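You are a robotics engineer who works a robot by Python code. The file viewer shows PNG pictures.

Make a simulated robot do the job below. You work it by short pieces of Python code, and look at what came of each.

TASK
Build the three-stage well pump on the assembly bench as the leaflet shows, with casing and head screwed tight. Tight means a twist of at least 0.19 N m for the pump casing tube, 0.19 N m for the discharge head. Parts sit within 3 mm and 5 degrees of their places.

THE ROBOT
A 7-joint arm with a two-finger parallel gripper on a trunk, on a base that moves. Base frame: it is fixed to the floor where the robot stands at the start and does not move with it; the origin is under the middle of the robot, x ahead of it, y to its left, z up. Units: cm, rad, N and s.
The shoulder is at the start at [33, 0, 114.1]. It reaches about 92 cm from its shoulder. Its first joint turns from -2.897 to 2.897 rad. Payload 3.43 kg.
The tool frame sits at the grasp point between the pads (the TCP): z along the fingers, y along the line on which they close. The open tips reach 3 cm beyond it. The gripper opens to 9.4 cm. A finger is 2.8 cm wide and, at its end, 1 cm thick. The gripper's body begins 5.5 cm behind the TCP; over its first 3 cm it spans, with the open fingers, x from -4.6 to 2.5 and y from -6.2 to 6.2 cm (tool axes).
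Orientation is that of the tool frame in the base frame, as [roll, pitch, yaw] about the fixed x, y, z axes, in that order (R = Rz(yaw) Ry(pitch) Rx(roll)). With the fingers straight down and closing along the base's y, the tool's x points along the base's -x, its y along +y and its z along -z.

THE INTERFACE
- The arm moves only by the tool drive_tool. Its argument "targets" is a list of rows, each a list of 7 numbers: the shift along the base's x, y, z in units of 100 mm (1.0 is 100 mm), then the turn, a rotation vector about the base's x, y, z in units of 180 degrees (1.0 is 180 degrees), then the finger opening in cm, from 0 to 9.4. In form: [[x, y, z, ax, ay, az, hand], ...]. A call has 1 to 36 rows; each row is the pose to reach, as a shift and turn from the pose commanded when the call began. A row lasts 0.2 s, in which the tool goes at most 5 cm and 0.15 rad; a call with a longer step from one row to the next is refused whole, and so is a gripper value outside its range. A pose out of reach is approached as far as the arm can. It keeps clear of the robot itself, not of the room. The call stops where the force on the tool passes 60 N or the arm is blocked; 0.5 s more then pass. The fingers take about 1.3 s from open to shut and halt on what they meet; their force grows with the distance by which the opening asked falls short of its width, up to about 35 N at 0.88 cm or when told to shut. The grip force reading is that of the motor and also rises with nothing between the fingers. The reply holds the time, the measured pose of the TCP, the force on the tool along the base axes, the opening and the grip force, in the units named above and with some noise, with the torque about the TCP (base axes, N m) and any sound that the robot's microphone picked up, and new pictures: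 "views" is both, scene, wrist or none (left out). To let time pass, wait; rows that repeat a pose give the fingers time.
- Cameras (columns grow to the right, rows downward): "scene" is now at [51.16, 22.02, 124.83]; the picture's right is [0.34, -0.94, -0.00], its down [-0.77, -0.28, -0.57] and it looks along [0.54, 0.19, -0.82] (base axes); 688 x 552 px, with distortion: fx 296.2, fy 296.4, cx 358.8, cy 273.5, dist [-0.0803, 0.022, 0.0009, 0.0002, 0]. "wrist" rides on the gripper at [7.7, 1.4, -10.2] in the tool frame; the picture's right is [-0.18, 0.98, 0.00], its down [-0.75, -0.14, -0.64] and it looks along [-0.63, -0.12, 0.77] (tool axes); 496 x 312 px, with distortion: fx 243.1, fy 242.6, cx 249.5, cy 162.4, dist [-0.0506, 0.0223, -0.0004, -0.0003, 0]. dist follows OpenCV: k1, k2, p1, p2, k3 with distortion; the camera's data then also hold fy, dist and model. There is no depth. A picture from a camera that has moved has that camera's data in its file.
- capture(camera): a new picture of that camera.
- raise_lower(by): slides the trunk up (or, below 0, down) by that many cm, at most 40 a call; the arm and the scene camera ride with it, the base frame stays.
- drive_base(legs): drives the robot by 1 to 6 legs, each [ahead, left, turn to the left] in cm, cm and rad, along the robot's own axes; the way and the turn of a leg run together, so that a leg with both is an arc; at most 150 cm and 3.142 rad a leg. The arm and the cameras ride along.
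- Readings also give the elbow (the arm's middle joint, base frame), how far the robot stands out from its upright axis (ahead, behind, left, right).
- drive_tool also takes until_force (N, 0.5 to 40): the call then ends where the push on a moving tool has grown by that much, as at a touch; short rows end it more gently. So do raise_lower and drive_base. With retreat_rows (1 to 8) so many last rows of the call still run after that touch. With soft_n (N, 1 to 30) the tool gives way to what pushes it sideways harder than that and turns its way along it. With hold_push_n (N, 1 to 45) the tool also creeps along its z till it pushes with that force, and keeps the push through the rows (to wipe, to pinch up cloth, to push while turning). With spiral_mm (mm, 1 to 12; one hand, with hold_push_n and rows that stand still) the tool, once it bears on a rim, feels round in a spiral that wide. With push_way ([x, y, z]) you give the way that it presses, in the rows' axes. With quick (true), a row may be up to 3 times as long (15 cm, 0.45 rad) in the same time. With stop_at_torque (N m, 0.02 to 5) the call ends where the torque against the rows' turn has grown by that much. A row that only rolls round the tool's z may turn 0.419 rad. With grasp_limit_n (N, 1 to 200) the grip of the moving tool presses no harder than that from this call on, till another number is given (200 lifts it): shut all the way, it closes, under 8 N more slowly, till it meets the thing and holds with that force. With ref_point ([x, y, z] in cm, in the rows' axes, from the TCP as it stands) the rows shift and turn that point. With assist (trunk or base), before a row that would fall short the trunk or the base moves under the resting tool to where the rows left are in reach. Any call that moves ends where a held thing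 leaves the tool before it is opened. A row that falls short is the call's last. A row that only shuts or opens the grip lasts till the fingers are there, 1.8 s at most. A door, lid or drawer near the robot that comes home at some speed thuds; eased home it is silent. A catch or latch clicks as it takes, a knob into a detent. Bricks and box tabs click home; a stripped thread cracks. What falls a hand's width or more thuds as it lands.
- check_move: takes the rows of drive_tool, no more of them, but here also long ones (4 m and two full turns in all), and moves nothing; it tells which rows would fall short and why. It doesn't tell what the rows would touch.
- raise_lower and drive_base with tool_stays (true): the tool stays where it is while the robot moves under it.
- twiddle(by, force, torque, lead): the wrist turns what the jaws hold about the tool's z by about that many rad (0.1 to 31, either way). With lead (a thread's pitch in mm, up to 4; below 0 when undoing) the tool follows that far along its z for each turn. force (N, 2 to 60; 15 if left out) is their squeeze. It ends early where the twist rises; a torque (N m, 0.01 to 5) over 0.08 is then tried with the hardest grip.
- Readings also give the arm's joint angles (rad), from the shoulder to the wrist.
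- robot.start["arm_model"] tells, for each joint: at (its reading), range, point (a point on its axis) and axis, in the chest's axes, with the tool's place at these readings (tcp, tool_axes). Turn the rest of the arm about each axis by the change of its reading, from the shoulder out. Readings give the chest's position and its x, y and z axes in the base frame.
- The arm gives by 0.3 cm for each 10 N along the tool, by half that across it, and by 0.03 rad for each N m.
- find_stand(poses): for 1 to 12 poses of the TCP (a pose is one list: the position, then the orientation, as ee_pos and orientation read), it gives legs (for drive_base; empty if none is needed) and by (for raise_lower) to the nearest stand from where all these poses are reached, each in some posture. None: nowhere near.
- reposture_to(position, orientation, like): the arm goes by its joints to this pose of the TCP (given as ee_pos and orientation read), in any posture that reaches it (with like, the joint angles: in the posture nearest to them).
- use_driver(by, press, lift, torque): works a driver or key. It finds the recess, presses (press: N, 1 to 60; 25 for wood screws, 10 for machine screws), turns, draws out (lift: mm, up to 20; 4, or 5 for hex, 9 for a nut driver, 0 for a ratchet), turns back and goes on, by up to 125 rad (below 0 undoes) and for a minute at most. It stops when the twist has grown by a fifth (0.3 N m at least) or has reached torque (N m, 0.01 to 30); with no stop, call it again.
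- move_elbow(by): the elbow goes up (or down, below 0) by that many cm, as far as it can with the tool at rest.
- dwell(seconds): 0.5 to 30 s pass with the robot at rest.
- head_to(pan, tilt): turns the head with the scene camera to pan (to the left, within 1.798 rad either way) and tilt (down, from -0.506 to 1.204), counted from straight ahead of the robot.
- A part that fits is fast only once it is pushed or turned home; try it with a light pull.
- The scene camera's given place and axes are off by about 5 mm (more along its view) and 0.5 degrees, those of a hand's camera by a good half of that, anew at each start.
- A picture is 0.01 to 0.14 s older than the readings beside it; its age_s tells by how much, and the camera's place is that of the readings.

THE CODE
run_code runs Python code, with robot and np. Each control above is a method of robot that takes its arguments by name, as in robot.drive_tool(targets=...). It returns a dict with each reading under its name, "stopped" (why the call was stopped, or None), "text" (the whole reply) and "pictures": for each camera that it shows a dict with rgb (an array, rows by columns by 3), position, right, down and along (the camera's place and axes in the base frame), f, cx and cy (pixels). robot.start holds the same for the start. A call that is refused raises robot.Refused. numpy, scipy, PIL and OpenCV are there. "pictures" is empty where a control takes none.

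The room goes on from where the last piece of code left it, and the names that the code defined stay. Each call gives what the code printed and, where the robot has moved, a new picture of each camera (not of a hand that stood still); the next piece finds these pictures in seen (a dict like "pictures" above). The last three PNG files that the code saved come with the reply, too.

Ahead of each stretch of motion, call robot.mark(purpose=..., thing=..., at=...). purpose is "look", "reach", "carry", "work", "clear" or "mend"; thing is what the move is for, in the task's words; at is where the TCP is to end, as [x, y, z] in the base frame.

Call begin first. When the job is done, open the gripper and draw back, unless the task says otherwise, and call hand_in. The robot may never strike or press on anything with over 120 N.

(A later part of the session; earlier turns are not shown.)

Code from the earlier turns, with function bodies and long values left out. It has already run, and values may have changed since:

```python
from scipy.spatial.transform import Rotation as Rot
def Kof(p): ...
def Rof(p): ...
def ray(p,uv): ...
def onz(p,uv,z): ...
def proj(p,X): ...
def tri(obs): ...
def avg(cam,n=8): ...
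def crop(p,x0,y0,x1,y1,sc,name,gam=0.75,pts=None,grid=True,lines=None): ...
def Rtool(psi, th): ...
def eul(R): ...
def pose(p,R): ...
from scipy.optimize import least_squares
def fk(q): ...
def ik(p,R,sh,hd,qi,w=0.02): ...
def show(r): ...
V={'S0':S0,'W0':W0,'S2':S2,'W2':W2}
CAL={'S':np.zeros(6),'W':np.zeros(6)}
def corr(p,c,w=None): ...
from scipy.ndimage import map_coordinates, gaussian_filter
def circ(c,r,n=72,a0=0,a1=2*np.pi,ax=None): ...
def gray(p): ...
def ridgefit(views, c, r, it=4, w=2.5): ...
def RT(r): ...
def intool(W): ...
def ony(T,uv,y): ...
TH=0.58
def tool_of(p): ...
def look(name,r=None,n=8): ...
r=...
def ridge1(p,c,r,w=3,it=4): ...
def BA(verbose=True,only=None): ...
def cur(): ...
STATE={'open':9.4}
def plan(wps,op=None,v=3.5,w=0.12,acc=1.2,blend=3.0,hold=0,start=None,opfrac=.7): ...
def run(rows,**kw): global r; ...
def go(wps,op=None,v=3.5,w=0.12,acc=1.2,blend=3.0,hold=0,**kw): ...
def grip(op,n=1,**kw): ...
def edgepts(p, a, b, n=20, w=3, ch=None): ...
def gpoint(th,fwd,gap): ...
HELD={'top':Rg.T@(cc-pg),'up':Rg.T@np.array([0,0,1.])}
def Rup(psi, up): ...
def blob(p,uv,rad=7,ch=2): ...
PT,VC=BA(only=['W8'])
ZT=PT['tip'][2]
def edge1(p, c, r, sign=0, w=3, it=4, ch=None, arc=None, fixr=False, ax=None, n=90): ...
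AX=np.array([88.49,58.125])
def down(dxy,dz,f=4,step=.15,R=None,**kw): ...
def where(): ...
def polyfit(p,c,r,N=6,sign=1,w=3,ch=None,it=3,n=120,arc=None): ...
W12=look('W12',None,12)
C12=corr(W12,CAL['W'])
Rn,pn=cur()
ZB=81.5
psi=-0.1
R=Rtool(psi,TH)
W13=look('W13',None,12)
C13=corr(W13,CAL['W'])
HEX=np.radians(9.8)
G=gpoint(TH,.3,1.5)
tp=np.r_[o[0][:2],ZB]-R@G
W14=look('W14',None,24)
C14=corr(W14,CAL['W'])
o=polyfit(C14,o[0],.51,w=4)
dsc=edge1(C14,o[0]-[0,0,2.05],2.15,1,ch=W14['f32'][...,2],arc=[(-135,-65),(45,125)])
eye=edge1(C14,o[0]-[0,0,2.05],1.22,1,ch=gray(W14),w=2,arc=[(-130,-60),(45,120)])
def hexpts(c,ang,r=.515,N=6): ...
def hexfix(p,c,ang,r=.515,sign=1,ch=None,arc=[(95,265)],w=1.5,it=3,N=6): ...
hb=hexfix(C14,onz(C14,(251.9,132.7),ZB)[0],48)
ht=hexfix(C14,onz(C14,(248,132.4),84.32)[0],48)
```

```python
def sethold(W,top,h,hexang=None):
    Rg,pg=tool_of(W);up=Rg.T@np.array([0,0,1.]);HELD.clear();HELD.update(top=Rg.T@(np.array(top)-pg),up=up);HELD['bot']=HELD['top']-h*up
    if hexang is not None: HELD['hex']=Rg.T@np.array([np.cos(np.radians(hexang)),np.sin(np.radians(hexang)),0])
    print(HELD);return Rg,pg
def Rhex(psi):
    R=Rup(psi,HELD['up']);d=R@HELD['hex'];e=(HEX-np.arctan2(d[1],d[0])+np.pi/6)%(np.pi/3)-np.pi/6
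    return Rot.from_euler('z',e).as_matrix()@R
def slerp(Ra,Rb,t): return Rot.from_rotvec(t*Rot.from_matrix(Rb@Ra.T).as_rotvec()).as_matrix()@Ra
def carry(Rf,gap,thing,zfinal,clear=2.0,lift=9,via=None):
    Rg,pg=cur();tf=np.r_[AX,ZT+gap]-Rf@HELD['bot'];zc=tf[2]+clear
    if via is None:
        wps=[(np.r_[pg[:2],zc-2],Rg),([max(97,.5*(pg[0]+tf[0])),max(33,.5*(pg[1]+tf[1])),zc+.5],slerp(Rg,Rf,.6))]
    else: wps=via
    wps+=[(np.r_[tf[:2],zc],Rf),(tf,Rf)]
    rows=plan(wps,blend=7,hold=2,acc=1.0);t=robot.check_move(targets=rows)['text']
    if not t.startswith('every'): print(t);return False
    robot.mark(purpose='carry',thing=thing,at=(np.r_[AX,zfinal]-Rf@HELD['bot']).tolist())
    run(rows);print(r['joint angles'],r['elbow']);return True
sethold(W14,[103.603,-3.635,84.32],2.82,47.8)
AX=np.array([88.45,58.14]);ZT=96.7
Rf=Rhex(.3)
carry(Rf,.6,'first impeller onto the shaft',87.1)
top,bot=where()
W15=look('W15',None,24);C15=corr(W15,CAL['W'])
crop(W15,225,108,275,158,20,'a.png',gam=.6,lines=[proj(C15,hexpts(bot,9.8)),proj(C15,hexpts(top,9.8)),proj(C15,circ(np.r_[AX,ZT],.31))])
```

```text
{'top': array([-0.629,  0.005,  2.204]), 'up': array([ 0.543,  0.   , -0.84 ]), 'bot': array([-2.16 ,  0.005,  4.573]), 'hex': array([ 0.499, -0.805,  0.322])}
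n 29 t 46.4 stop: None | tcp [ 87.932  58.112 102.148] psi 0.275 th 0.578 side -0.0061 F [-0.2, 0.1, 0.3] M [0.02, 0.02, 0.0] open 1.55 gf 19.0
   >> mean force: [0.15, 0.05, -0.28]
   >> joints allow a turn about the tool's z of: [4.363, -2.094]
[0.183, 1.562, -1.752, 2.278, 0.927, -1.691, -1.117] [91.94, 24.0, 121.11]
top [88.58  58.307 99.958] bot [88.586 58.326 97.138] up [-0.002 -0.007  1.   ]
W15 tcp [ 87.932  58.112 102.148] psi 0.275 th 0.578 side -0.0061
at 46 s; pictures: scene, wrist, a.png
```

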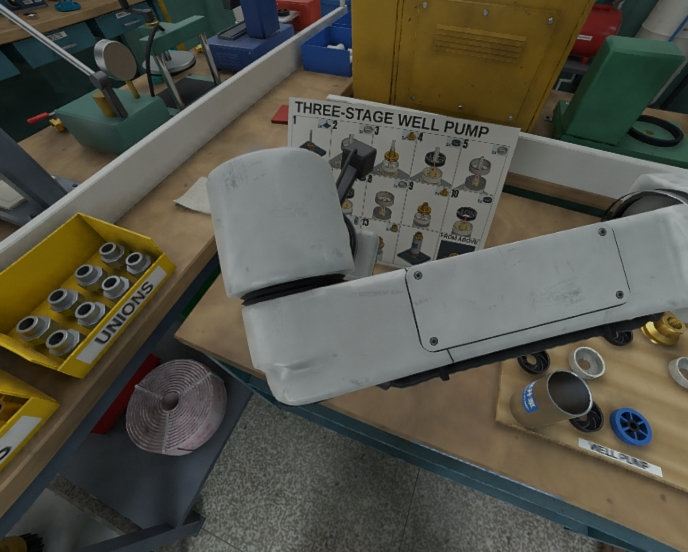

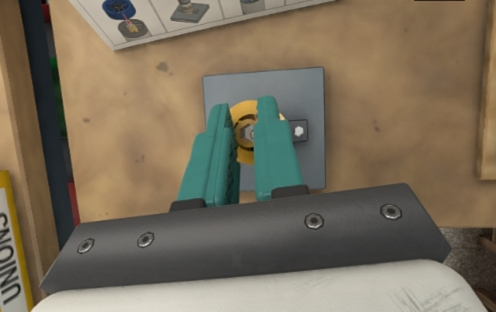

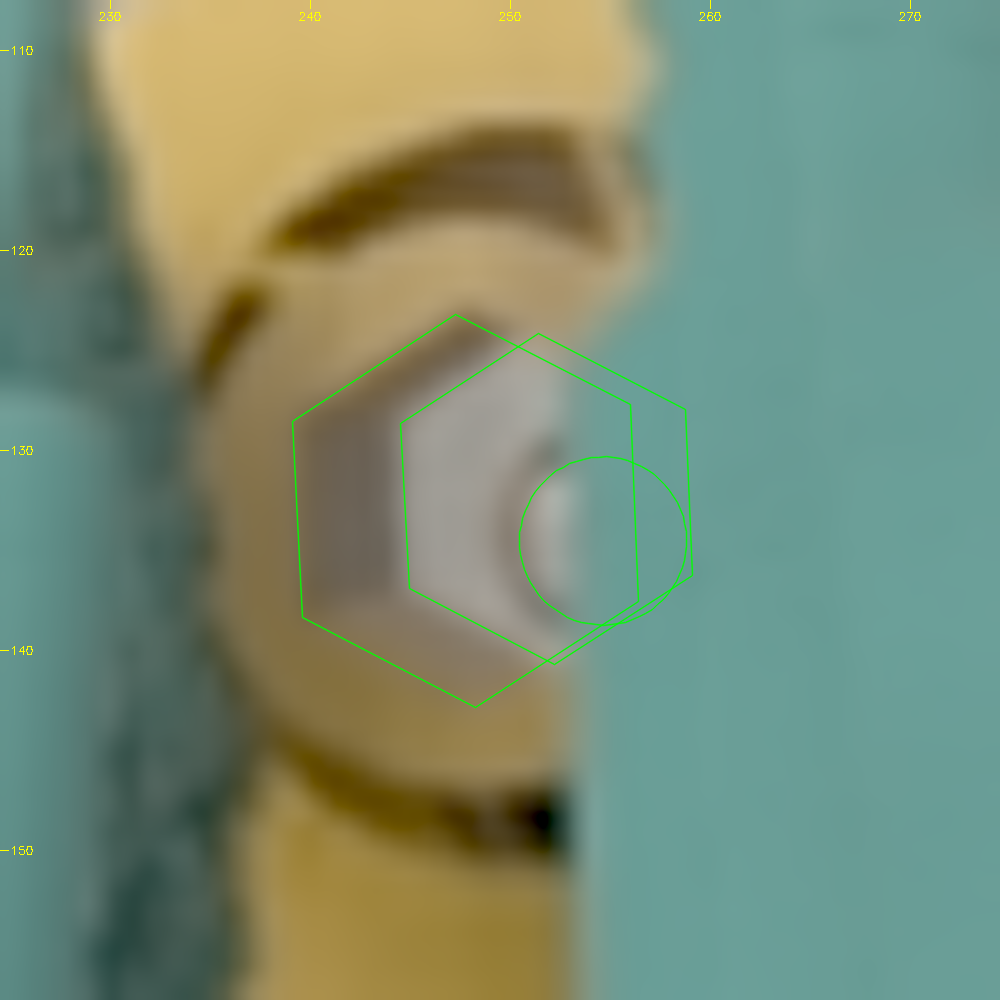

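```python
def glide(xy,z,Rf,f=5,step=.25,pre=2,**kw):
    # held part's bottom to xy during the first rows, and down to z
    R0,p0=cur();b0=p0+R0@HELD['bot'];dz=b0[2]-z;n=max(1,int(np.ceil(dz/step)));rows=[]
    for i in range(-pre,n):
        s=min(1,(i+pre+1)/max(pre,1)) if pre else (i+1)/n
        R=slerp(R0,Rf,s);b=np.r_[b0[:2]+s*(np.array(xy)-b0[:2]),b0[2]-dz*max(0,i+1)/n]
        rows.append([float(a) for a in [*((b-R@HELD['bot']-p0)/10),*(Rot.from_matrix(R@R0.T).as_rotvec()/np.pi),STATE['open']]])
    return run(rows,until_force=f,**kw)
glide([88.48,58.11],95.8,Rf)
top,bot=where()
W16=look('W16',None,24);C16=corr(W16,CAL['W'])
crop(W16,225,108,275,158,20,'a.png',gam=.6,lines=[proj(C16,hexpts(bot,9.8)),proj(C16,hexpts(top,9.8)),proj(C16,circ(np.r_[AX,ZT],.31))])
```

```text
n 8 t 48.4 stop: None | tcp [ 87.79   58.011 100.791] psi 0.290 th 0.570 side 0.0040 F [-0.1, -1.0, -0.7] M [0.0, -0.02, -0.03] open 1.55 gf 18.9
   >> joints allow a turn about the tool's z of: [4.363, -2.094]
top [88.427 58.185 98.595] bot [88.422 58.172 95.775] up [0.002 0.005 1.   ]
W16 tcp [ 87.79   58.011 100.791] psi 0.290 th 0.570 side 0.0040
at 48 s; pictures: scene, wrist, a.png
```

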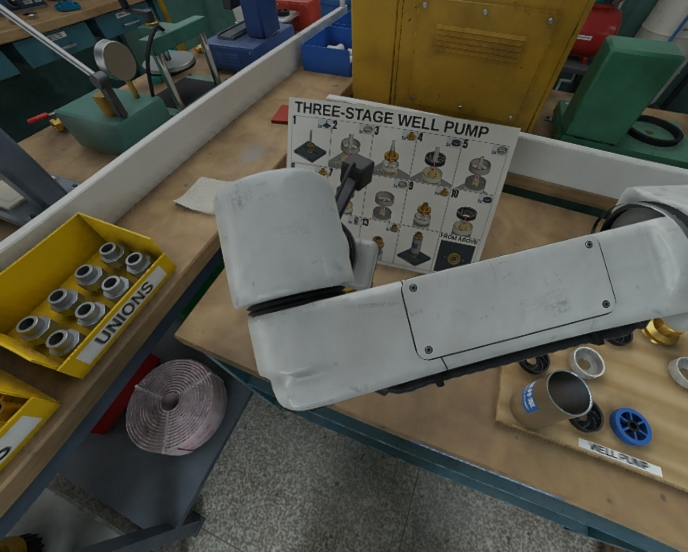

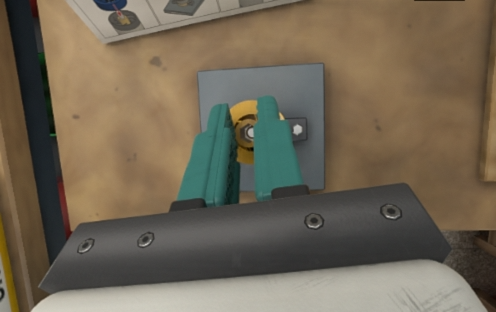

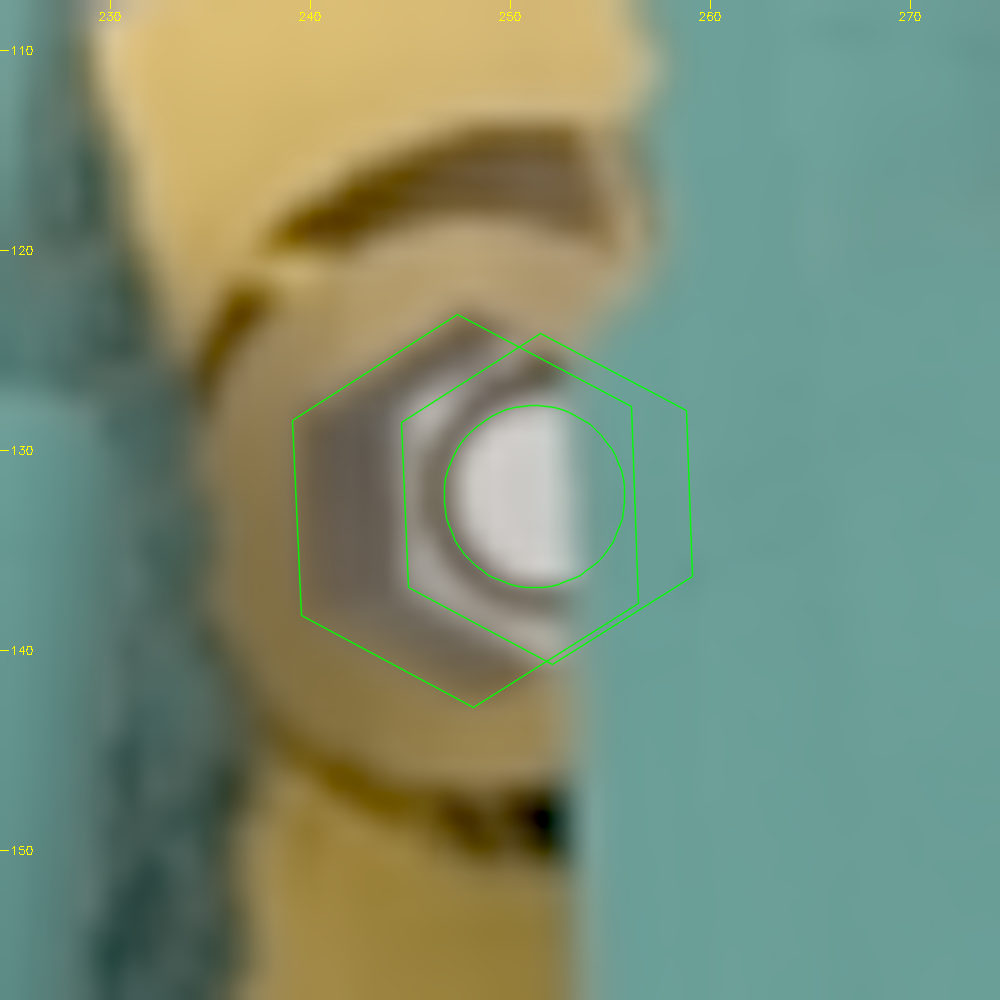

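```python
Rn,pn=cur()
glide([88.46,58.12],86.7,slerp(Rn,Rf,.5),f=6,step=.35,pre=1)
top,bot=where()
W17=look('W17',None,16);C17=corr(W17,CAL['W'])
crop(W17,205,98,285,168,12,'a.png',gam=.6,lines=[proj(C17,hexpts(top,9.8)),proj(C17,circ(np.r_[AX,ZT],.31))])
```

```text
n 27 t 54.1 stop: None | tcp [87.753 57.911 92.049] psi 0.284 th 0.576 side 0.0013 F [1.3, 1.2, 0.5] M [0.04, -0.1, 0.02] open 1.56 gf 19.1
   >> joints allow a turn about the tool's z of: [5.236, -2.443]
top [88.401 58.091 89.858] bot [88.409 58.09  87.038] up [-0.003  0.     1.   ]
W17 tcp [87.753 57.911 92.049] psi 0.284 th 0.576 side 0.0013
at 54 s; pictures: scene, wrist, a.png
```

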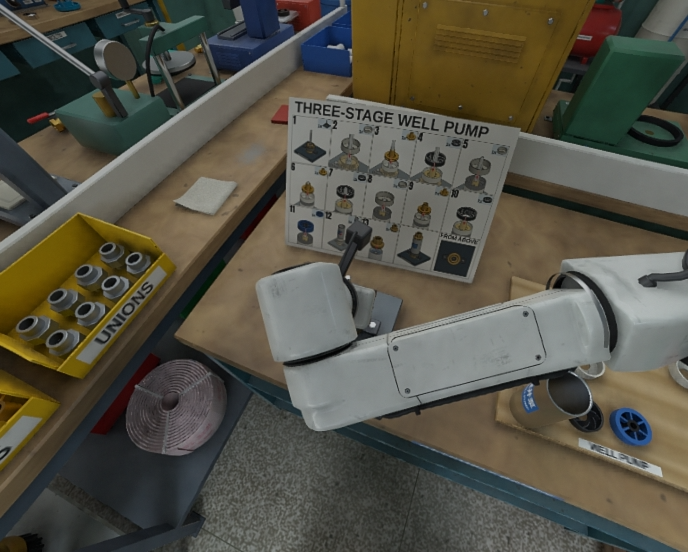

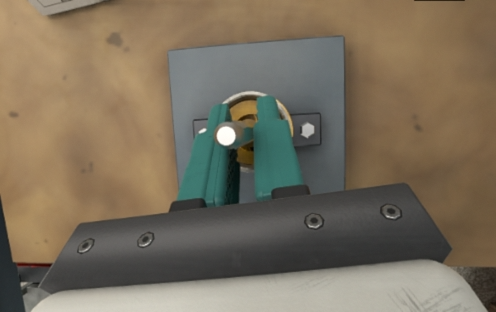

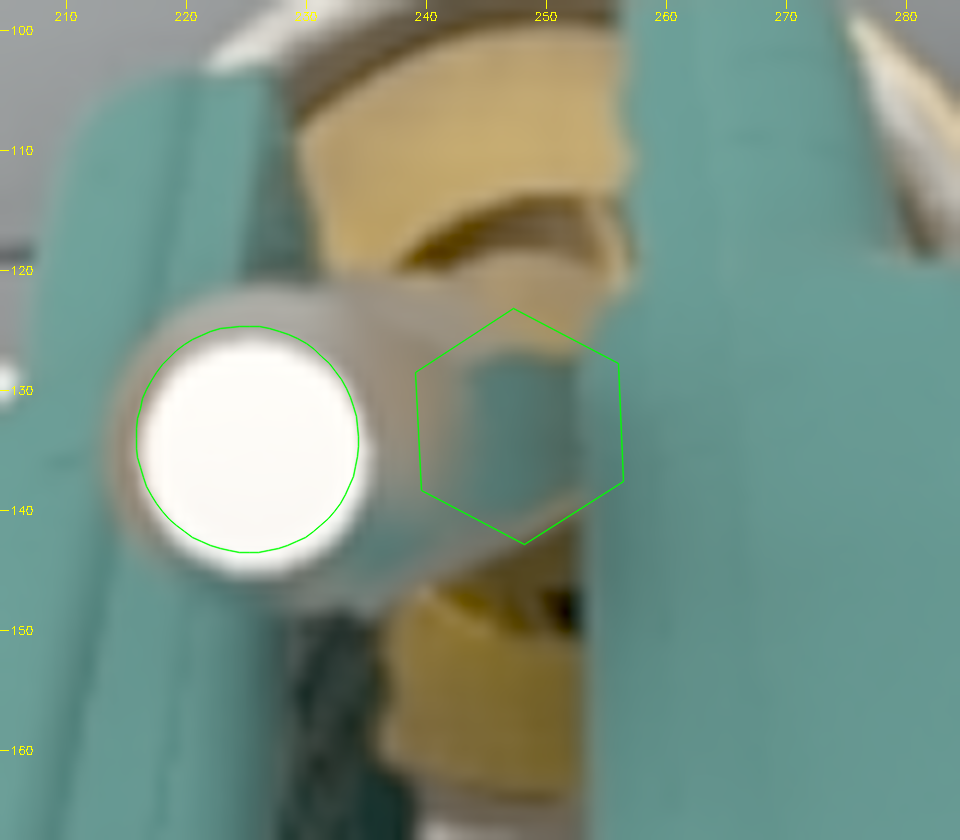

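```python
robot.mark(purpose='clear',thing='first impeller',at=(cur()[1]+[0,0,10]).tolist())
grip(4.6)
W18=look('W18',None,16);C18=corr(W18,CAL['W'])
print('ref disc',edge1(C13,np.array([103.53,-3.6,82.3]),2.15,1,ch=W13['f32'][...,2],arc=[(40,310)]),edge1(C13,np.array([103.53,-3.6,82.3]),1.25,1,w=2))
print('disc z',tri([(corr(V[v],CAL['W']),proj(corr(V[v],CAL['W']),edge1(corr(V[v],CAL['W']),np.array([103.6,-3.5,82.3]),2.15,1,w=4,ch=V[v]['f32'][...,2],arc=[(150,30)])[0])[0]) for v in('W3','W4','W5')]))
print('tip',edge1(C18,np.r_[88.42,58.1,ZT],.31,-1))
print('disc',edge1(C18,np.r_[88.42,58.1,87.85],2.15,-1,ch=W18['f32'][...,0]-W18['f32'][...,2],arc=[(-140,-30),(30,130)]))
print('rim',edge1(C18,np.r_[88.42,58.1,88.43],2.69,-1,arc=[(-135,-45),(45,125)]))
crop(W18,190,80,310,185,10,'a.png',gam=.7)
```

```text
n 1 t 54.9 stop: None | tcp [87.8   57.945 91.859] psi 0.284 th 0.575 side 0.0023 F [-0.4, -0.6, 0.0] M [-0.05, 0.02, 0.03] open 4.55 gf 0.0
   >> mean force: [0.51, 0.07, 0.98]
   >> joints allow a turn about the tool's z of: [5.236, -2.443]
W18 tcp [87.8   57.945 91.859] psi 0.284 th 0.575 side 0.0023
ref disc (array([103.53 ,  -3.618,  82.3  ]), np.float64(2.079205878773282), 0.007601159205886443) (array([103.534,  -3.61 ,  82.3  ]), np.float64(1.2686707076036339), 0.007486316915593871)
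disc z (array([103.638,  -3.495,  82.368]), [array([-0.07, -0.75]), array([0.82, 0.59]), array([-0.62,  0.73])])
tip (array([88.455, 58.145, 96.7  ]), np.float64(0.3123181566550548), 0.0017497038124048847)
disc (array([88.462, 58.098, 87.85 ]), np.float64(2.195879725855271), 0.006477277469135956)
rim (array([88.48 , 58.116, 88.43 ]), np.float64(2.690326261580108), 0.0034693372162006852)
at 55 s; pictures: scene, wrist, a.png
```

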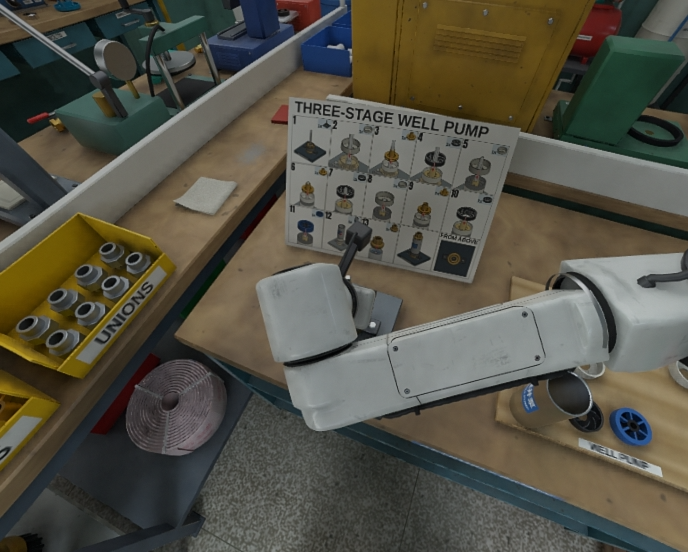

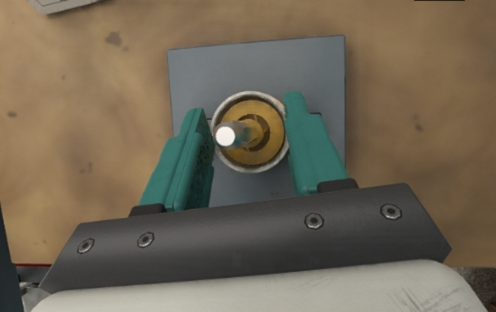

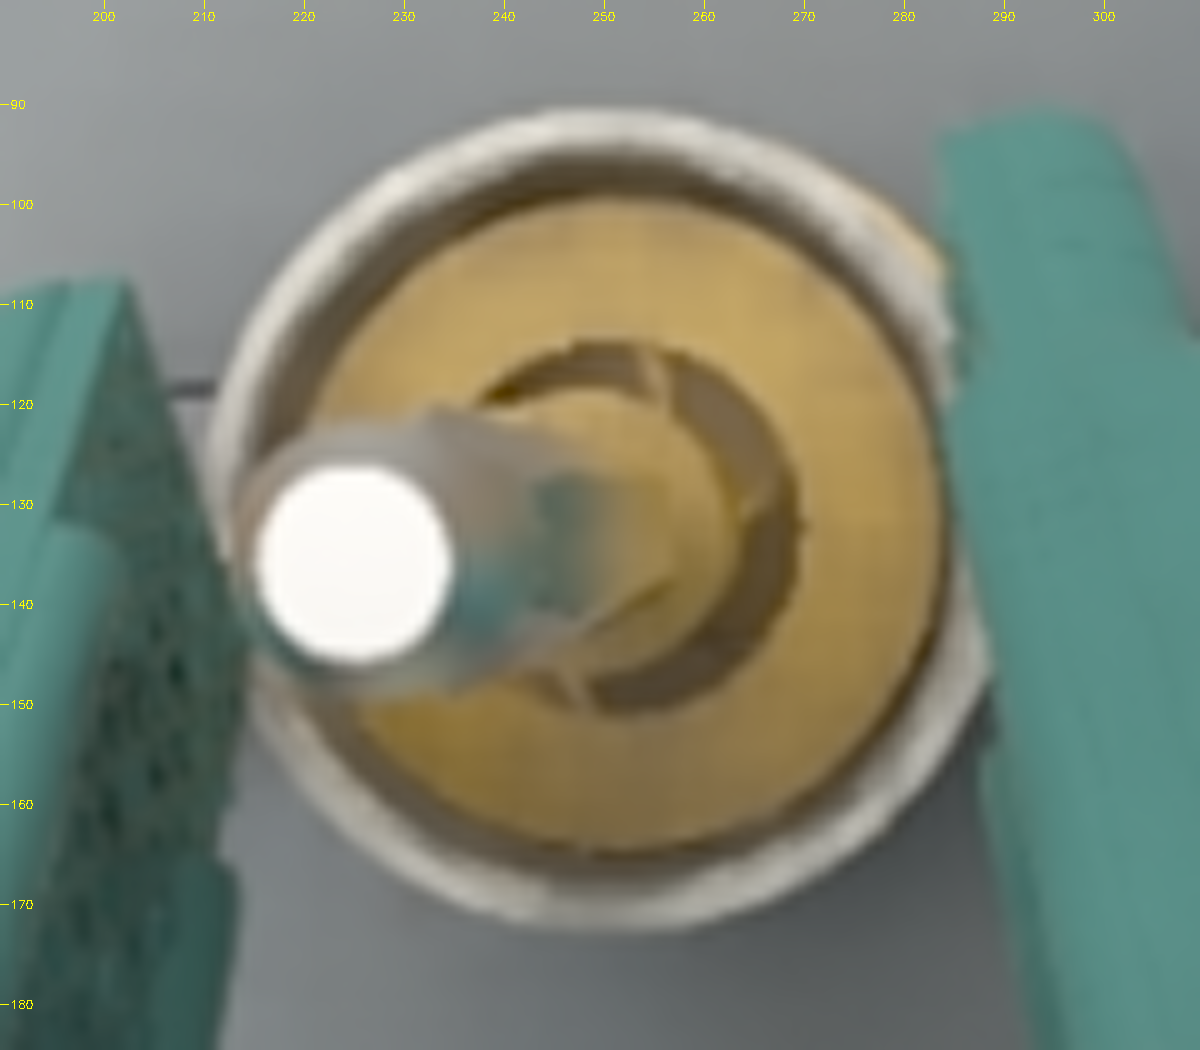

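```python
def liftoff(z=102):
    Rn,pn=cur();go([(np.r_[pn[:2],z],Rn)],v=3)
def reach(xy,psi,th,fwd,gap,op,thing,above=2.4,via=None):
    global R,G
    R=Rtool(psi,th);G=gpoint(th,fwd,gap);tp=np.r_[xy,ZB]-R@G;Rn,pn=cur()
    wps=via if via is not None else [([max(97,.5*(pn[0]+tp[0])),max(33,.5*(pn[1]+tp[1])),max(pn[2],101)],slerp(Rn,R,.5)),(np.r_[tp[:2],100.5],R)]
    rows=plan(wps+[(tp+[0,0,above],R)],op=op,blend=7,hold=2,acc=1.0);t=robot.check_move(targets=rows)['text']
    if not t.startswith('every'): print(t);return False
    robot.mark(purpose='reach',thing=thing,at=tp.tolist());run(rows);print(r['joint angles'],r['elbow']);return True
liftoff()
reach([112.15,13.25],-0.1,TH,.15,.45,6.8,'first diffuser')
W19=look('W19',None,12);C19=corr(W19,CAL['W'])
o=edge1(C19,np.array([112.15,13.25,82.92]),2.68,1,w=5,arc=[(-160,-30),(20,160)]);print(o)
crop(W19,150,50,380,230,5,'a.png',lines=[proj(C19,circ(*o[:2]))])
```

```text
n 6 t 56.4 stop: None | tcp [ 87.823  57.959 101.898] psi 0.284 th 0.576 side 0.0022 F [-0.2, -0.4, -0.6] M [0.01, 0.01, 0.03] open 4.55 gf 0.0
   >> joints allow a turn about the tool's z of: [4.363, -2.094]
n 24 t 61.2 stop: None | tcp [111.58   13.27   87.871] psi -0.096 th 0.571 side -0.0035 F [0.1, -0.2, 1.1] M [0.01, 0.03, -0.02] open 6.76 gf 0.1
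   >> mean force: [-0.17, 0.18, -0.09]
   >> joints allow a turn about the tool's z of: [5.934, -1.92]
[1.21, 1.393, -2.025, 1.963, 0.613, -1.059, -1.738] [76.97, -9.15, 113.93]
W19 tcp [111.58   13.27   87.871] psi -0.096 th 0.571 side -0.0035
(array([112.035,  13.307,  82.92 ]), np.float64(2.687275020244846), 0.003946126342477818)
at 61 s; pictures: scene, wrist, a.png
```

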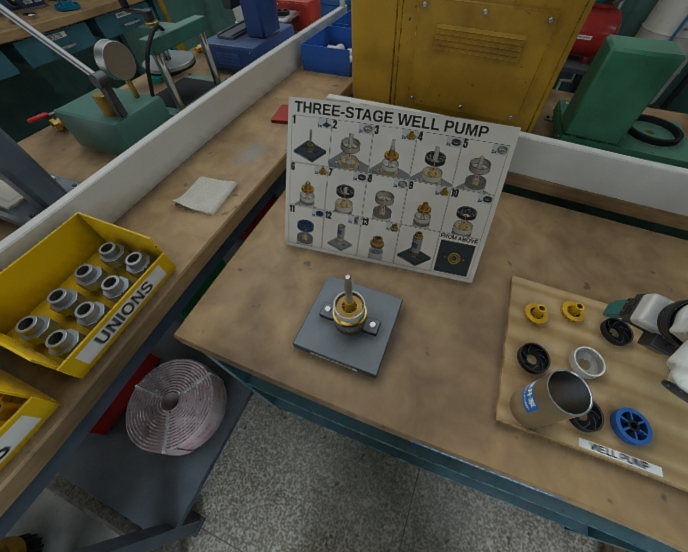

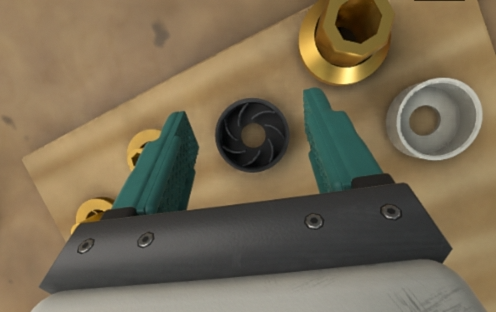

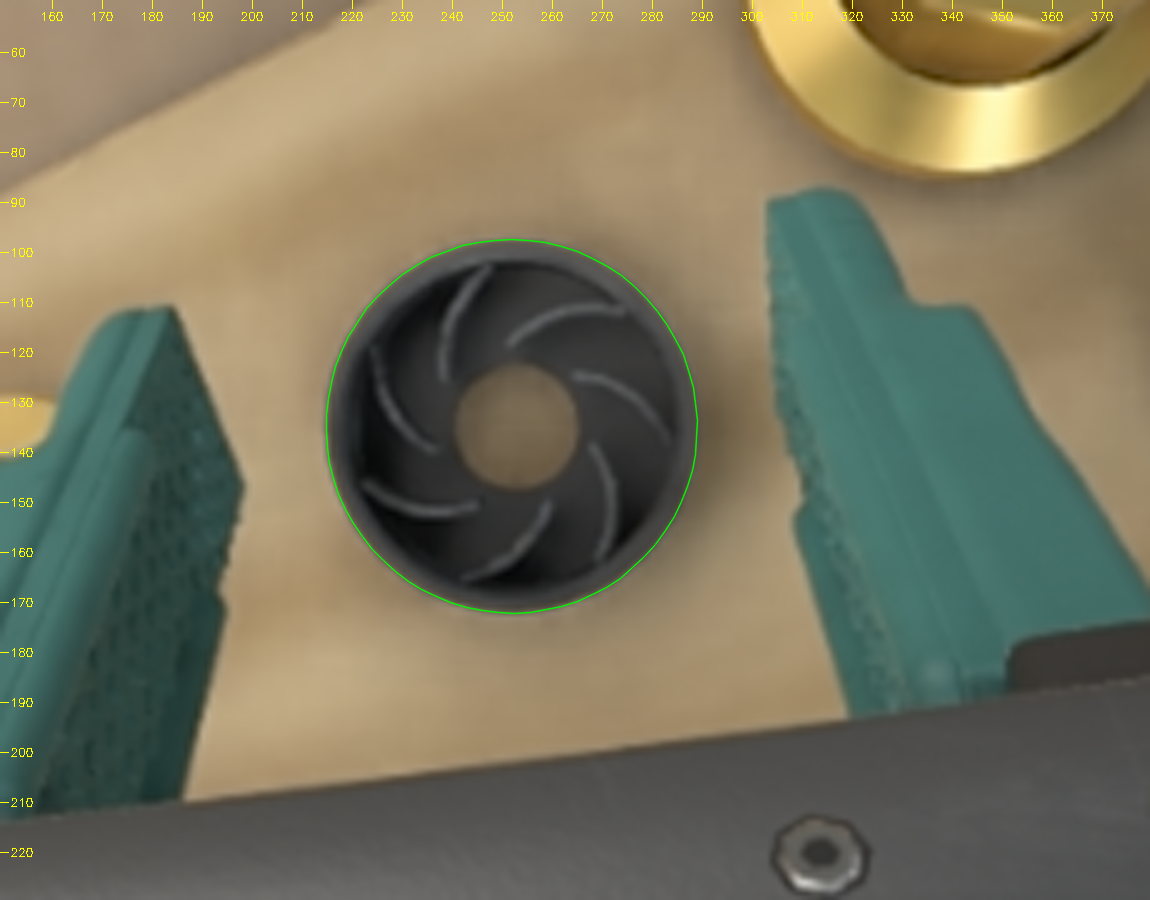

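```python
def descend(xy,op,f=18):
    Rn,pn=cur();Rm=slerp(Rn,R,.5);tp=np.r_[xy,ZB]-Rm@G
    rr=go([(tp,Rm)],v=1.2,acc=.6,op=op,until_force=5)
    if rr['stopped']: return False
    grip(0,grasp_limit_n=f);return True
if descend(o[0][:2],6.4):
    W20=look('W20',None,12);C20=corr(W20,CAL['W'])
    o=edge1(C20,o[0],2.68,1,w=4,arc=[(-160,-35),(25,150)]);print(o)
    print('hole',edge1(C20,o[0]-[0,0,1.15],.95,-1))
    crop(W20,190,80,310,185,8,'a.png',lines=[proj(C20,circ(*o[:2]))])
    sethold(W20,o[0],1.45)
    if 5.0<r['opening']<5.4 and o[2]<.02:
        AX=np.array([88.46,58.12]);Rf=Rup(.3,HELD['up'])
        carry(Rf,.6,'first diffuser onto the shaft',88.18);top,bot=where()
        W21=look('W21',None,12);C21=corr(W21,CAL['W'])
        print('tip',edge1(C21,np.r_[AX,ZT],.31,-1,w=2))
        crop(W21,190,80,310,185,8,'b.png',lines=[proj(C21,circ(top,2.685)),proj(C21,circ(np.r_[AX,ZT],.31))])
```

```text
n 5 t 63.1 stop: None | tcp [111.676  13.128  85.146] psi -0.100 th 0.577 side 0.0029 F [0.2, 1.1, -0.2] M [0.03, 0.01, 0.02] open 6.37 gf 0.1
   >> joints allow a turn about the tool's z of: [5.934, -1.92]
n 1 t 64.4 stop: None | tcp [111.484  13.208  85.182] psi -0.102 th 0.583 side -0.0049 F [0.0, 0.6, 0.3] M [0.05, -0.02, 0.02] open 5.25 gf 16.2
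   >> mean force: [-0.08, 0.16, 0.43]
   >> joints allow a turn about the tool's z of: [5.934, -1.92]
W20 tcp [111.484  13.208  85.182] psi -0.102 th 0.583 side -0.0049
(array([111.935,  13.138,  82.92 ]), np.float64(2.665322220908966), 0.0034101319960915255)
hole (array([111.925,  13.116,  81.77 ]), np.float64(0.9304546837600745), 0.006807726512744139)
{'top': array([-0.865,  0.036,  2.139]), 'up': array([ 0.551, -0.005, -0.835]), 'bot': array([-1.663,  0.043,  3.35 ])}
n 25 t 69.5 stop: None | tcp [ 88.072  58.02  101.058] psi 0.297 th 0.582 side -0.0016 F [1.1, -0.7, -0.2] M [-0.02, 0.01, 0.02] open 5.25 gf 16.3
   >> mean force: [0.05, -0.01, 0.0]
   >> joints allow a turn about the tool's z of: [4.363, -2.094]
[0.183, 1.569, -1.796, 2.272, 0.897, -1.655, -1.117] [91.88, 23.96, 121.2]
top [88.515 58.122 98.796] bot [88.515 58.117 97.346] up [-0.     0.003  1.   ]
W21 tcp [ 88.072  58.02  101.058] psi 0.297 th 0.582 side -0.0016
tip (array([88.494, 57.954, 96.7  ]), np.float64(0.3137657297774381), 0.003488446981038118)
at 70 s; pictures: scene, wrist, a.png, b.png
```

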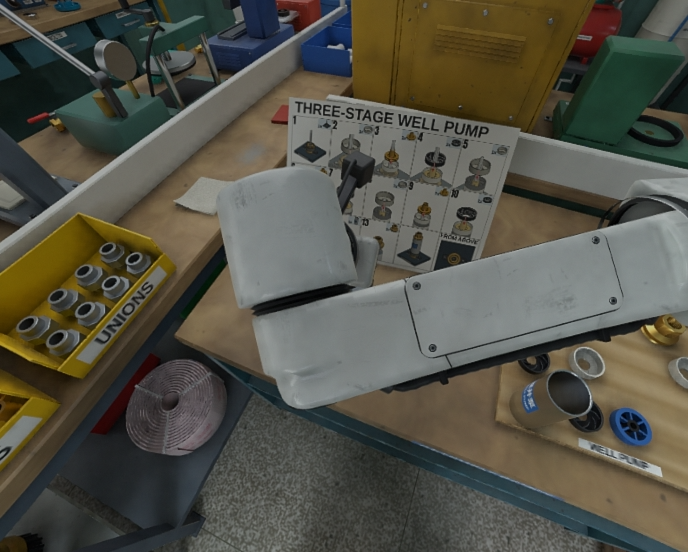

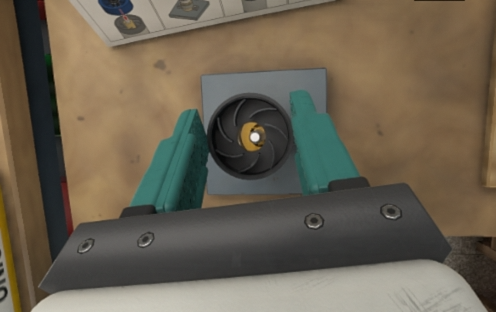

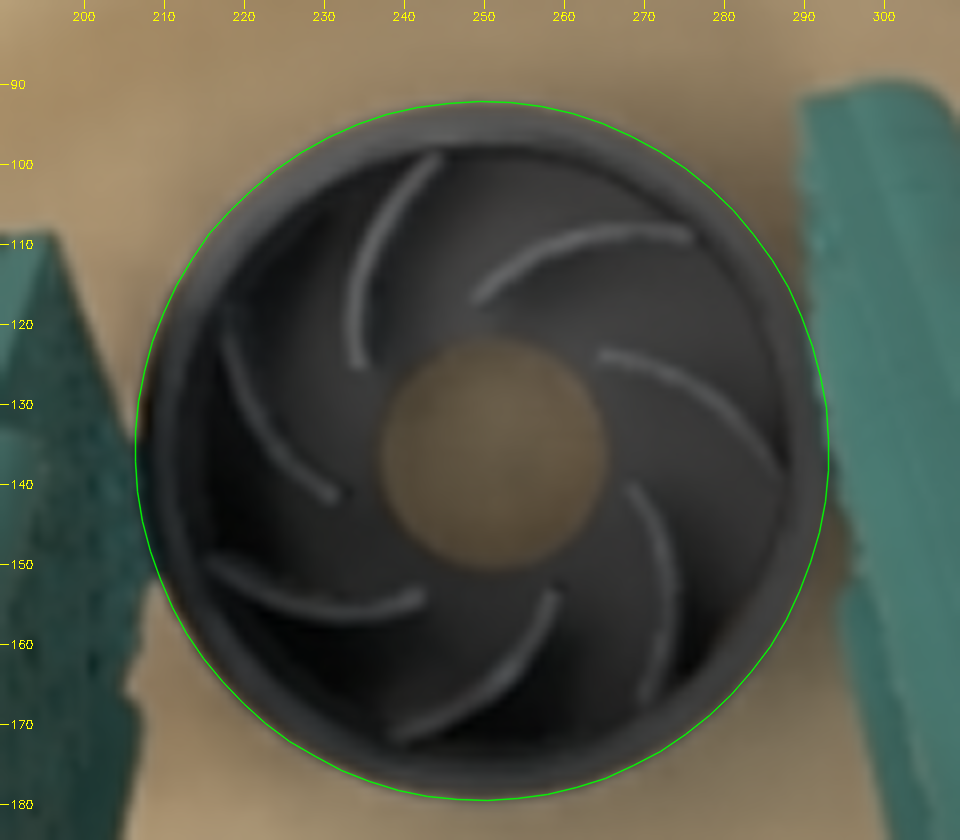

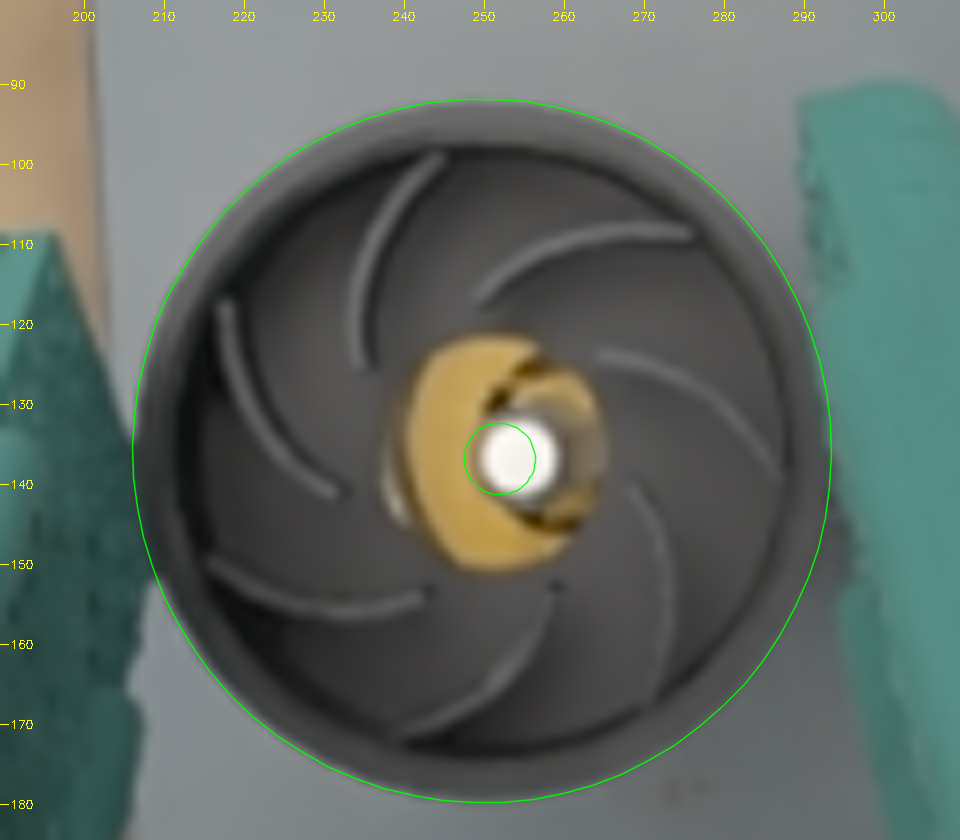

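```python
def byr(C,o,rtrue): return C['position']+(o[0]-C['position'])*rtrue/o[1]
def retop(W,top,h):
    Rn,pn=tool_of(W);HELD['top']=Rn.T@(top-pn);HELD['bot']=HELD['top']-h*HELD['up'];return pn+Rn@HELD['top'],pn+Rn@HELD['bot']
def shift(d,v=1.6,acc=.6,first=True,**kw):
    # sideways part first, flowing into the descent
    Rn,pn=cur();d=np.array(d,float);rows=plan([(pn+d,Rn)],v=v,acc=acc,hold=1)
    if first:
        for i,q in enumerate(rows): q[0],q[1]=[float(a) for a in d[:2]/10*min(1,(i+1)/1)]
    return run(rows,**kw)
o=edge1(C21,top,2.68,1,arc=[(-160,-35),(25,150)]);print(o)
top,bot=retop(W21,byr(C21,o,2.685),1.45);print(top,bot)
tip=edge1(C21,np.r_[88.49,57.95,ZT],.31,-1,w=2)[0]
shift([*(tip[:2]-bot[:2]),90.3-bot[2]],v=2,acc=.8)
W22=look('W22',None,12);C22=corr(W22,CAL['W']);top,bot=where()
tp_=edge1(C22,np.r_[bot[:2],ZT],.31,-1,w=5);print('tip',tp_,byr(C22,tp_,.312))
crop(W22,190,80,310,185,10,'a.png',lines=[proj(C22,circ(top,2.685)),proj(C22,circ(*tp_[:2])),proj(C22,circ(np.r_[tp_[0][:2],89.85],.82))])
```

```text
(array([88.516, 58.12 , 98.796]), np.float64(2.666240915883321), 0.003374514106385007)
[88.512 58.13  98.691] [88.513 58.125 97.241]
n 7 t 71.0 stop: None | tcp [88.134 57.941 94.128] psi 0.295 th 0.582 side -0.0015 F [-0.5, -0.1, -0.5] M [0.03, 0.02, 0.03] open 5.25 gf 16.4
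   >> joints allow a turn about the tool's z of: [4.887, -2.443]
W22 tcp [88.134 57.941 94.128] psi 0.295 th 0.582 side -0.0015
top [88.575 58.049 91.761] bot [88.576 58.044 90.311] up [-0.     0.004  1.   ]
tip (array([88.463, 58.056, 96.7  ]), np.float64(0.31361370259434246), 0.0022955233147109455) [88.466 58.048 96.752]
at 71 s; pictures: scene, wrist, a.png
```

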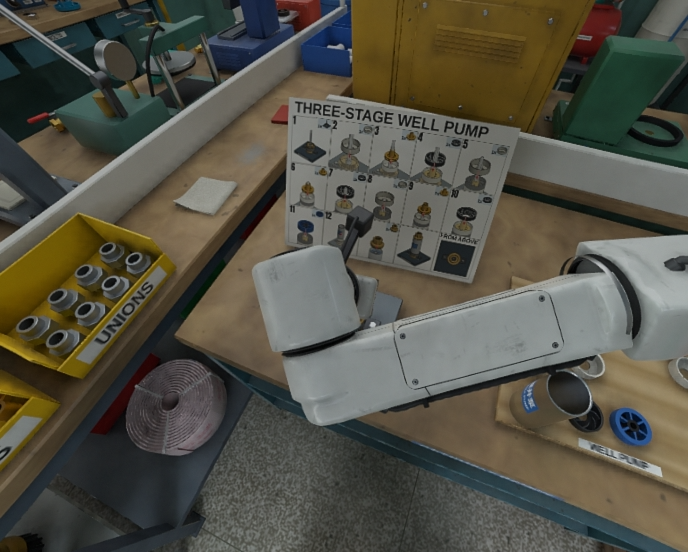

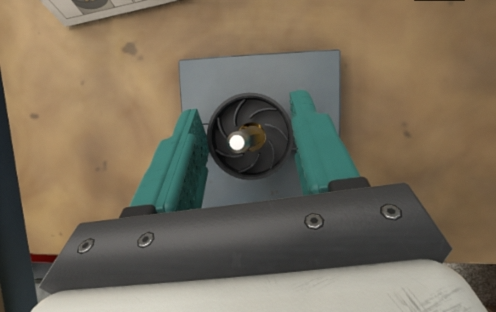

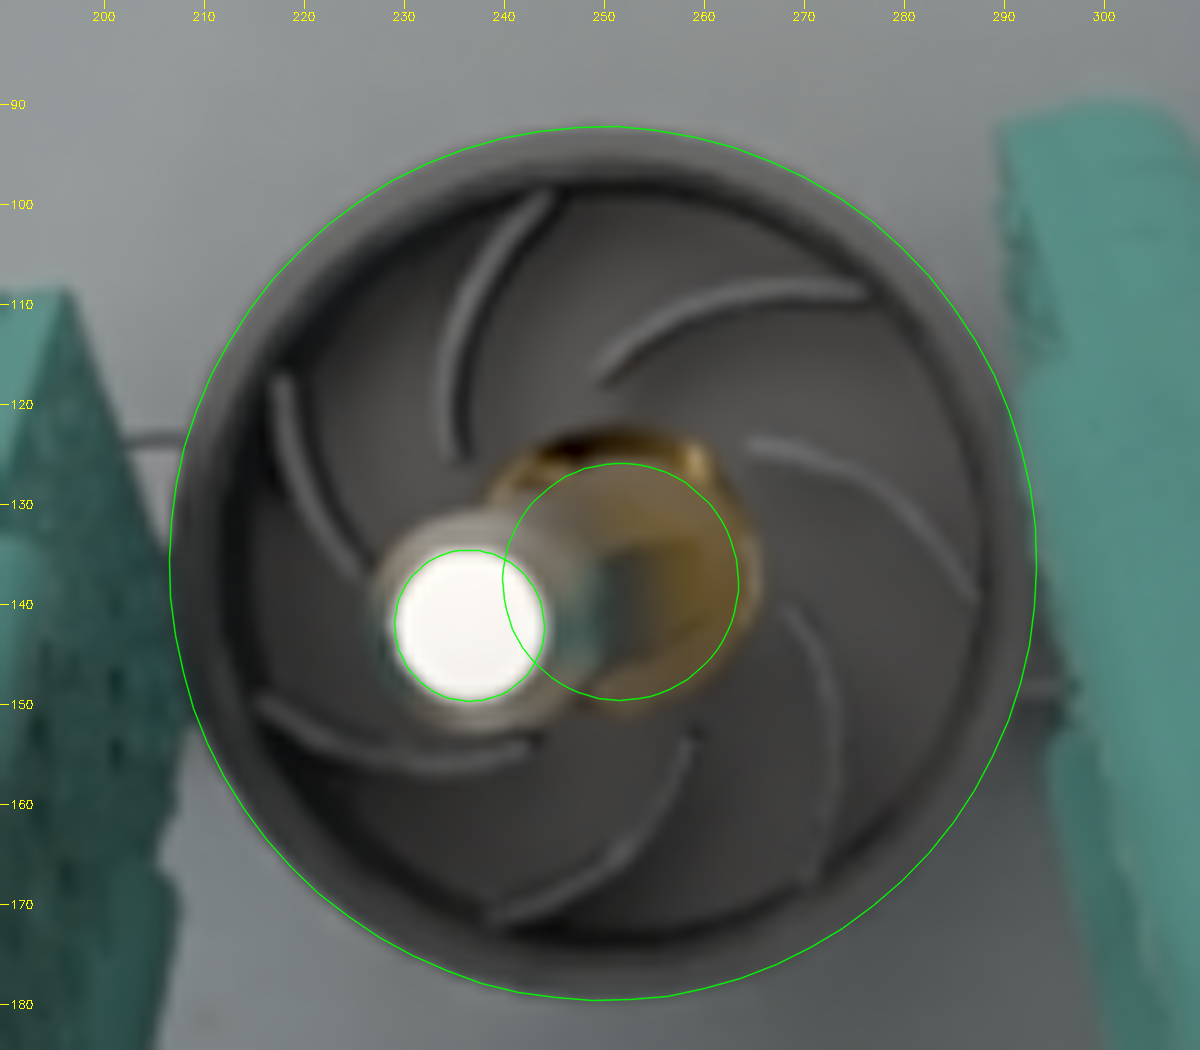

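```python
down([-.09,-.015],2.6,f=4,step=.2)
W23=look('W23',None,12);C23=corr(W23,CAL['W']);top,bot=where()
tp_=edge1(C23,np.r_[bot[:2],ZT],.31,-1,w=5);print('tip',tp_,byr(C23,tp_,.312))
o=edge1(C23,top,2.68,1,arc=[(-160,-35),(25,150)]);print(o,byr(C23,o,2.685))
crop(W23,190,80,310,185,10,'a.png',lines=[proj(C23,circ(top,2.685)),proj(C23,circ(*tp_[:2]))])
```

```text
n 13 t 74.2 stop: stopped in row 13: the force on the tool changed by as much as was asked; the commanded pose now lies on the row's line, as far along as the tool got | tcp [88.014 57.828 91.906] psi 0.295 th 0.584 side -0.0015 F [0.5, -0.5, 1.8] M [0.0, -0.05, 0.01] open 5.25 gf 16.1
   >> joints allow a turn about the tool's z of: [5.411, -2.443]
   >> stopped in row 13: the force on the tool changed by as much as was asked; the commanded pose now lies on the row's line, as far along as the tool got
W23 tcp [88.014 57.828 91.906] psi 0.295 th 0.584 side -0.0015
top [88.459 57.938 89.54 ] bot [88.462 57.934 88.09 ] up [-0.002  0.003  1.   ]
tip (array([88.442, 58.009, 96.7  ]), np.float64(0.3109584149367629), 0.002219151837358657) [88.44  58.015 96.674]
(array([88.459, 57.936, 89.54 ]), np.float64(2.688477820402634), 0.006111128218027062) [88.46  57.934 89.56 ]
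at 74 s; pictures: scene, wrist, a.png
```

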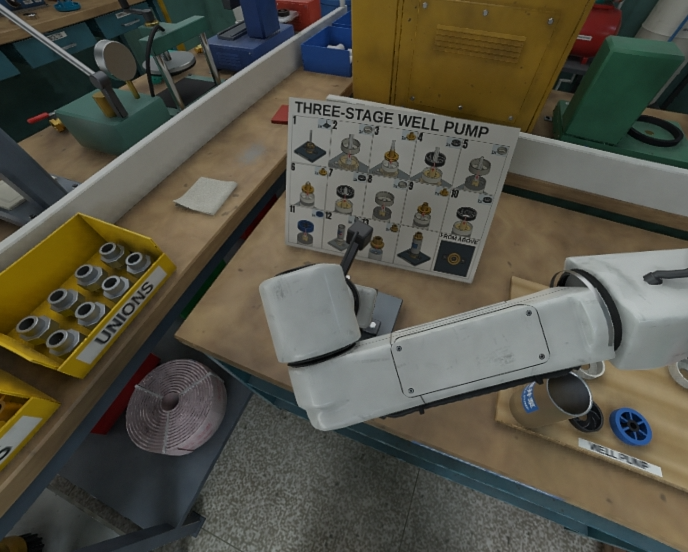

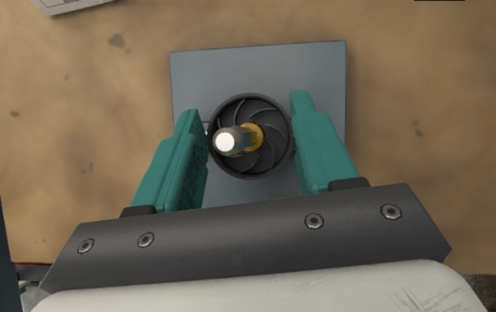

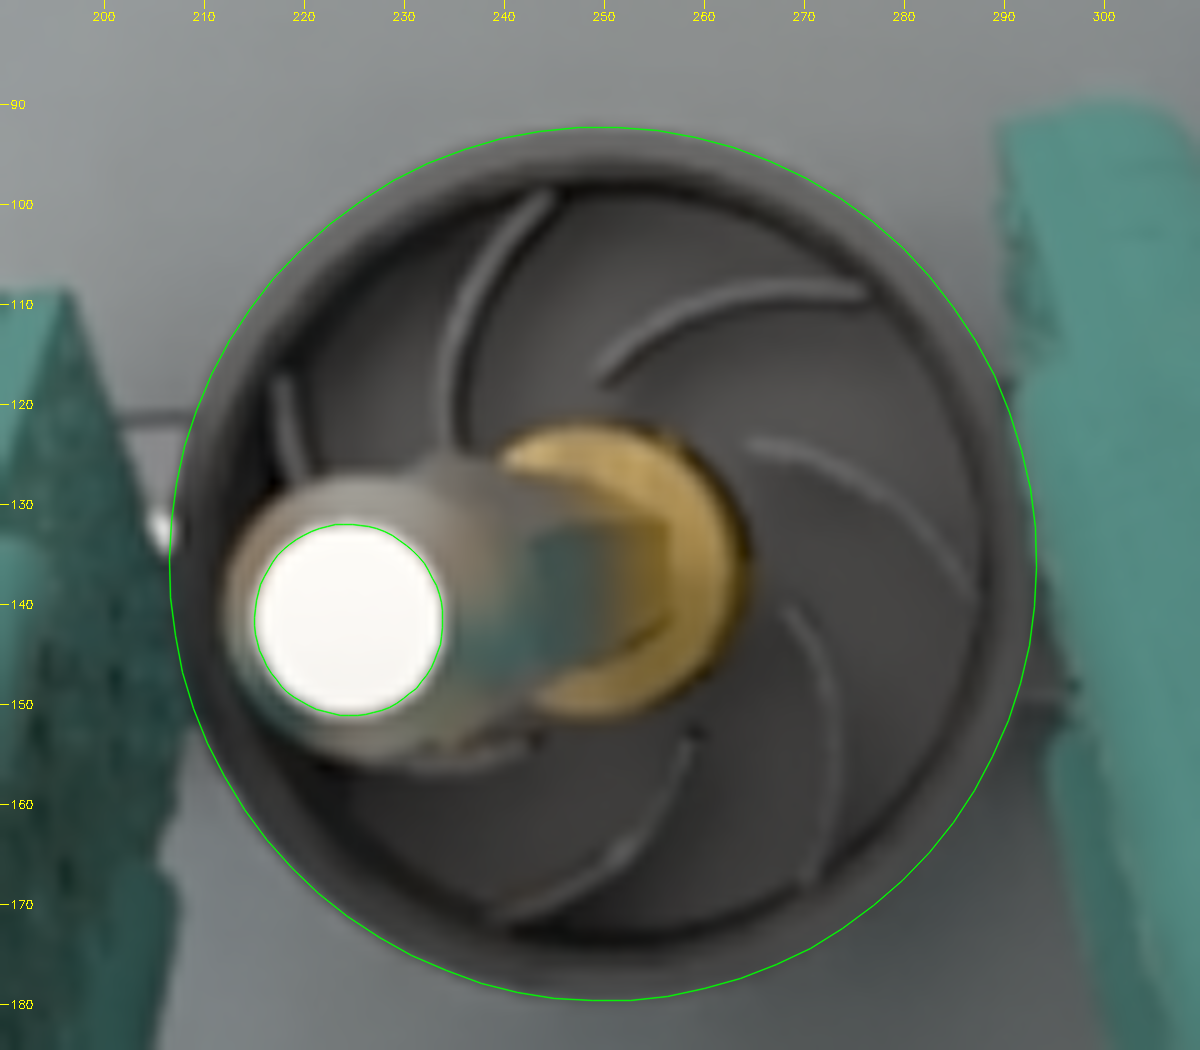

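```python
def release(op,thing,z=102):
    Rn,pn=cur();robot.mark(purpose='clear',thing=thing,at=[float(pn[0]),float(pn[1]),z])
    return run([[0,0,0,0,0,0,op]]+plan([(np.r_[pn[:2],z],Rn)],op=op,v=3))
release(6.6,'first diffuser')
W24=look('W24',None,8);crop(W24,200,85,320,185,8,'b.png')
reach([110.0,0.95],-0.1,TH,.35,.55,6.6,'second stage bowl',above=2.6)
W25=look('W25',None,12);C25=corr(W25,CAL['W'])
o=edge1(C25,np.array([110.0,.95,83.32]),2.68,-1,w=5,arc=[(-160,-30),(20,160)]);print(o)
crop(W25,150,50,380,230,5,'a.png',lines=[proj(C25,circ(*o[:2]))])
```

```text
n 7 t 76.5 stop: None | tcp [ 88.03   57.859 102.048] psi 0.297 th 0.582 side -0.0015 F [0.7, 0.7, 0.0] M [-0.01, 0.0, 0.01] open 6.56 gf 0.0
   >> joints allow a turn about the tool's z of: [4.363, -2.094]
W24 tcp [ 88.03   57.859 102.048] psi 0.297 th 0.582 side -0.0015
n 27 t 82.0 stop: None | tcp [109.242   1.024  87.788] psi -0.092 th 0.581 side 0.0065 F [0.1, -0.4, 0.0] M [0.01, -0.01, -0.01] open 6.56 gf 0.0
   >> mean force: [0.03, 0.33, -0.07]
   >> joints allow a turn about the tool's z of: [6.109, -1.745]
[1.454, 1.41, -2.037, 1.941, 0.658, -0.902, -1.969] [69.62, -13.81, 114.49]
W25 tcp [109.242   1.024  87.788] psi -0.092 th 0.581 side 0.0065
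(array([110.   ,   0.893,  83.32 ]), np.float64(2.674451165791165), 0.0048727901747551705)
at 82 s; pictures: scene, wrist, b.png, a.png
```

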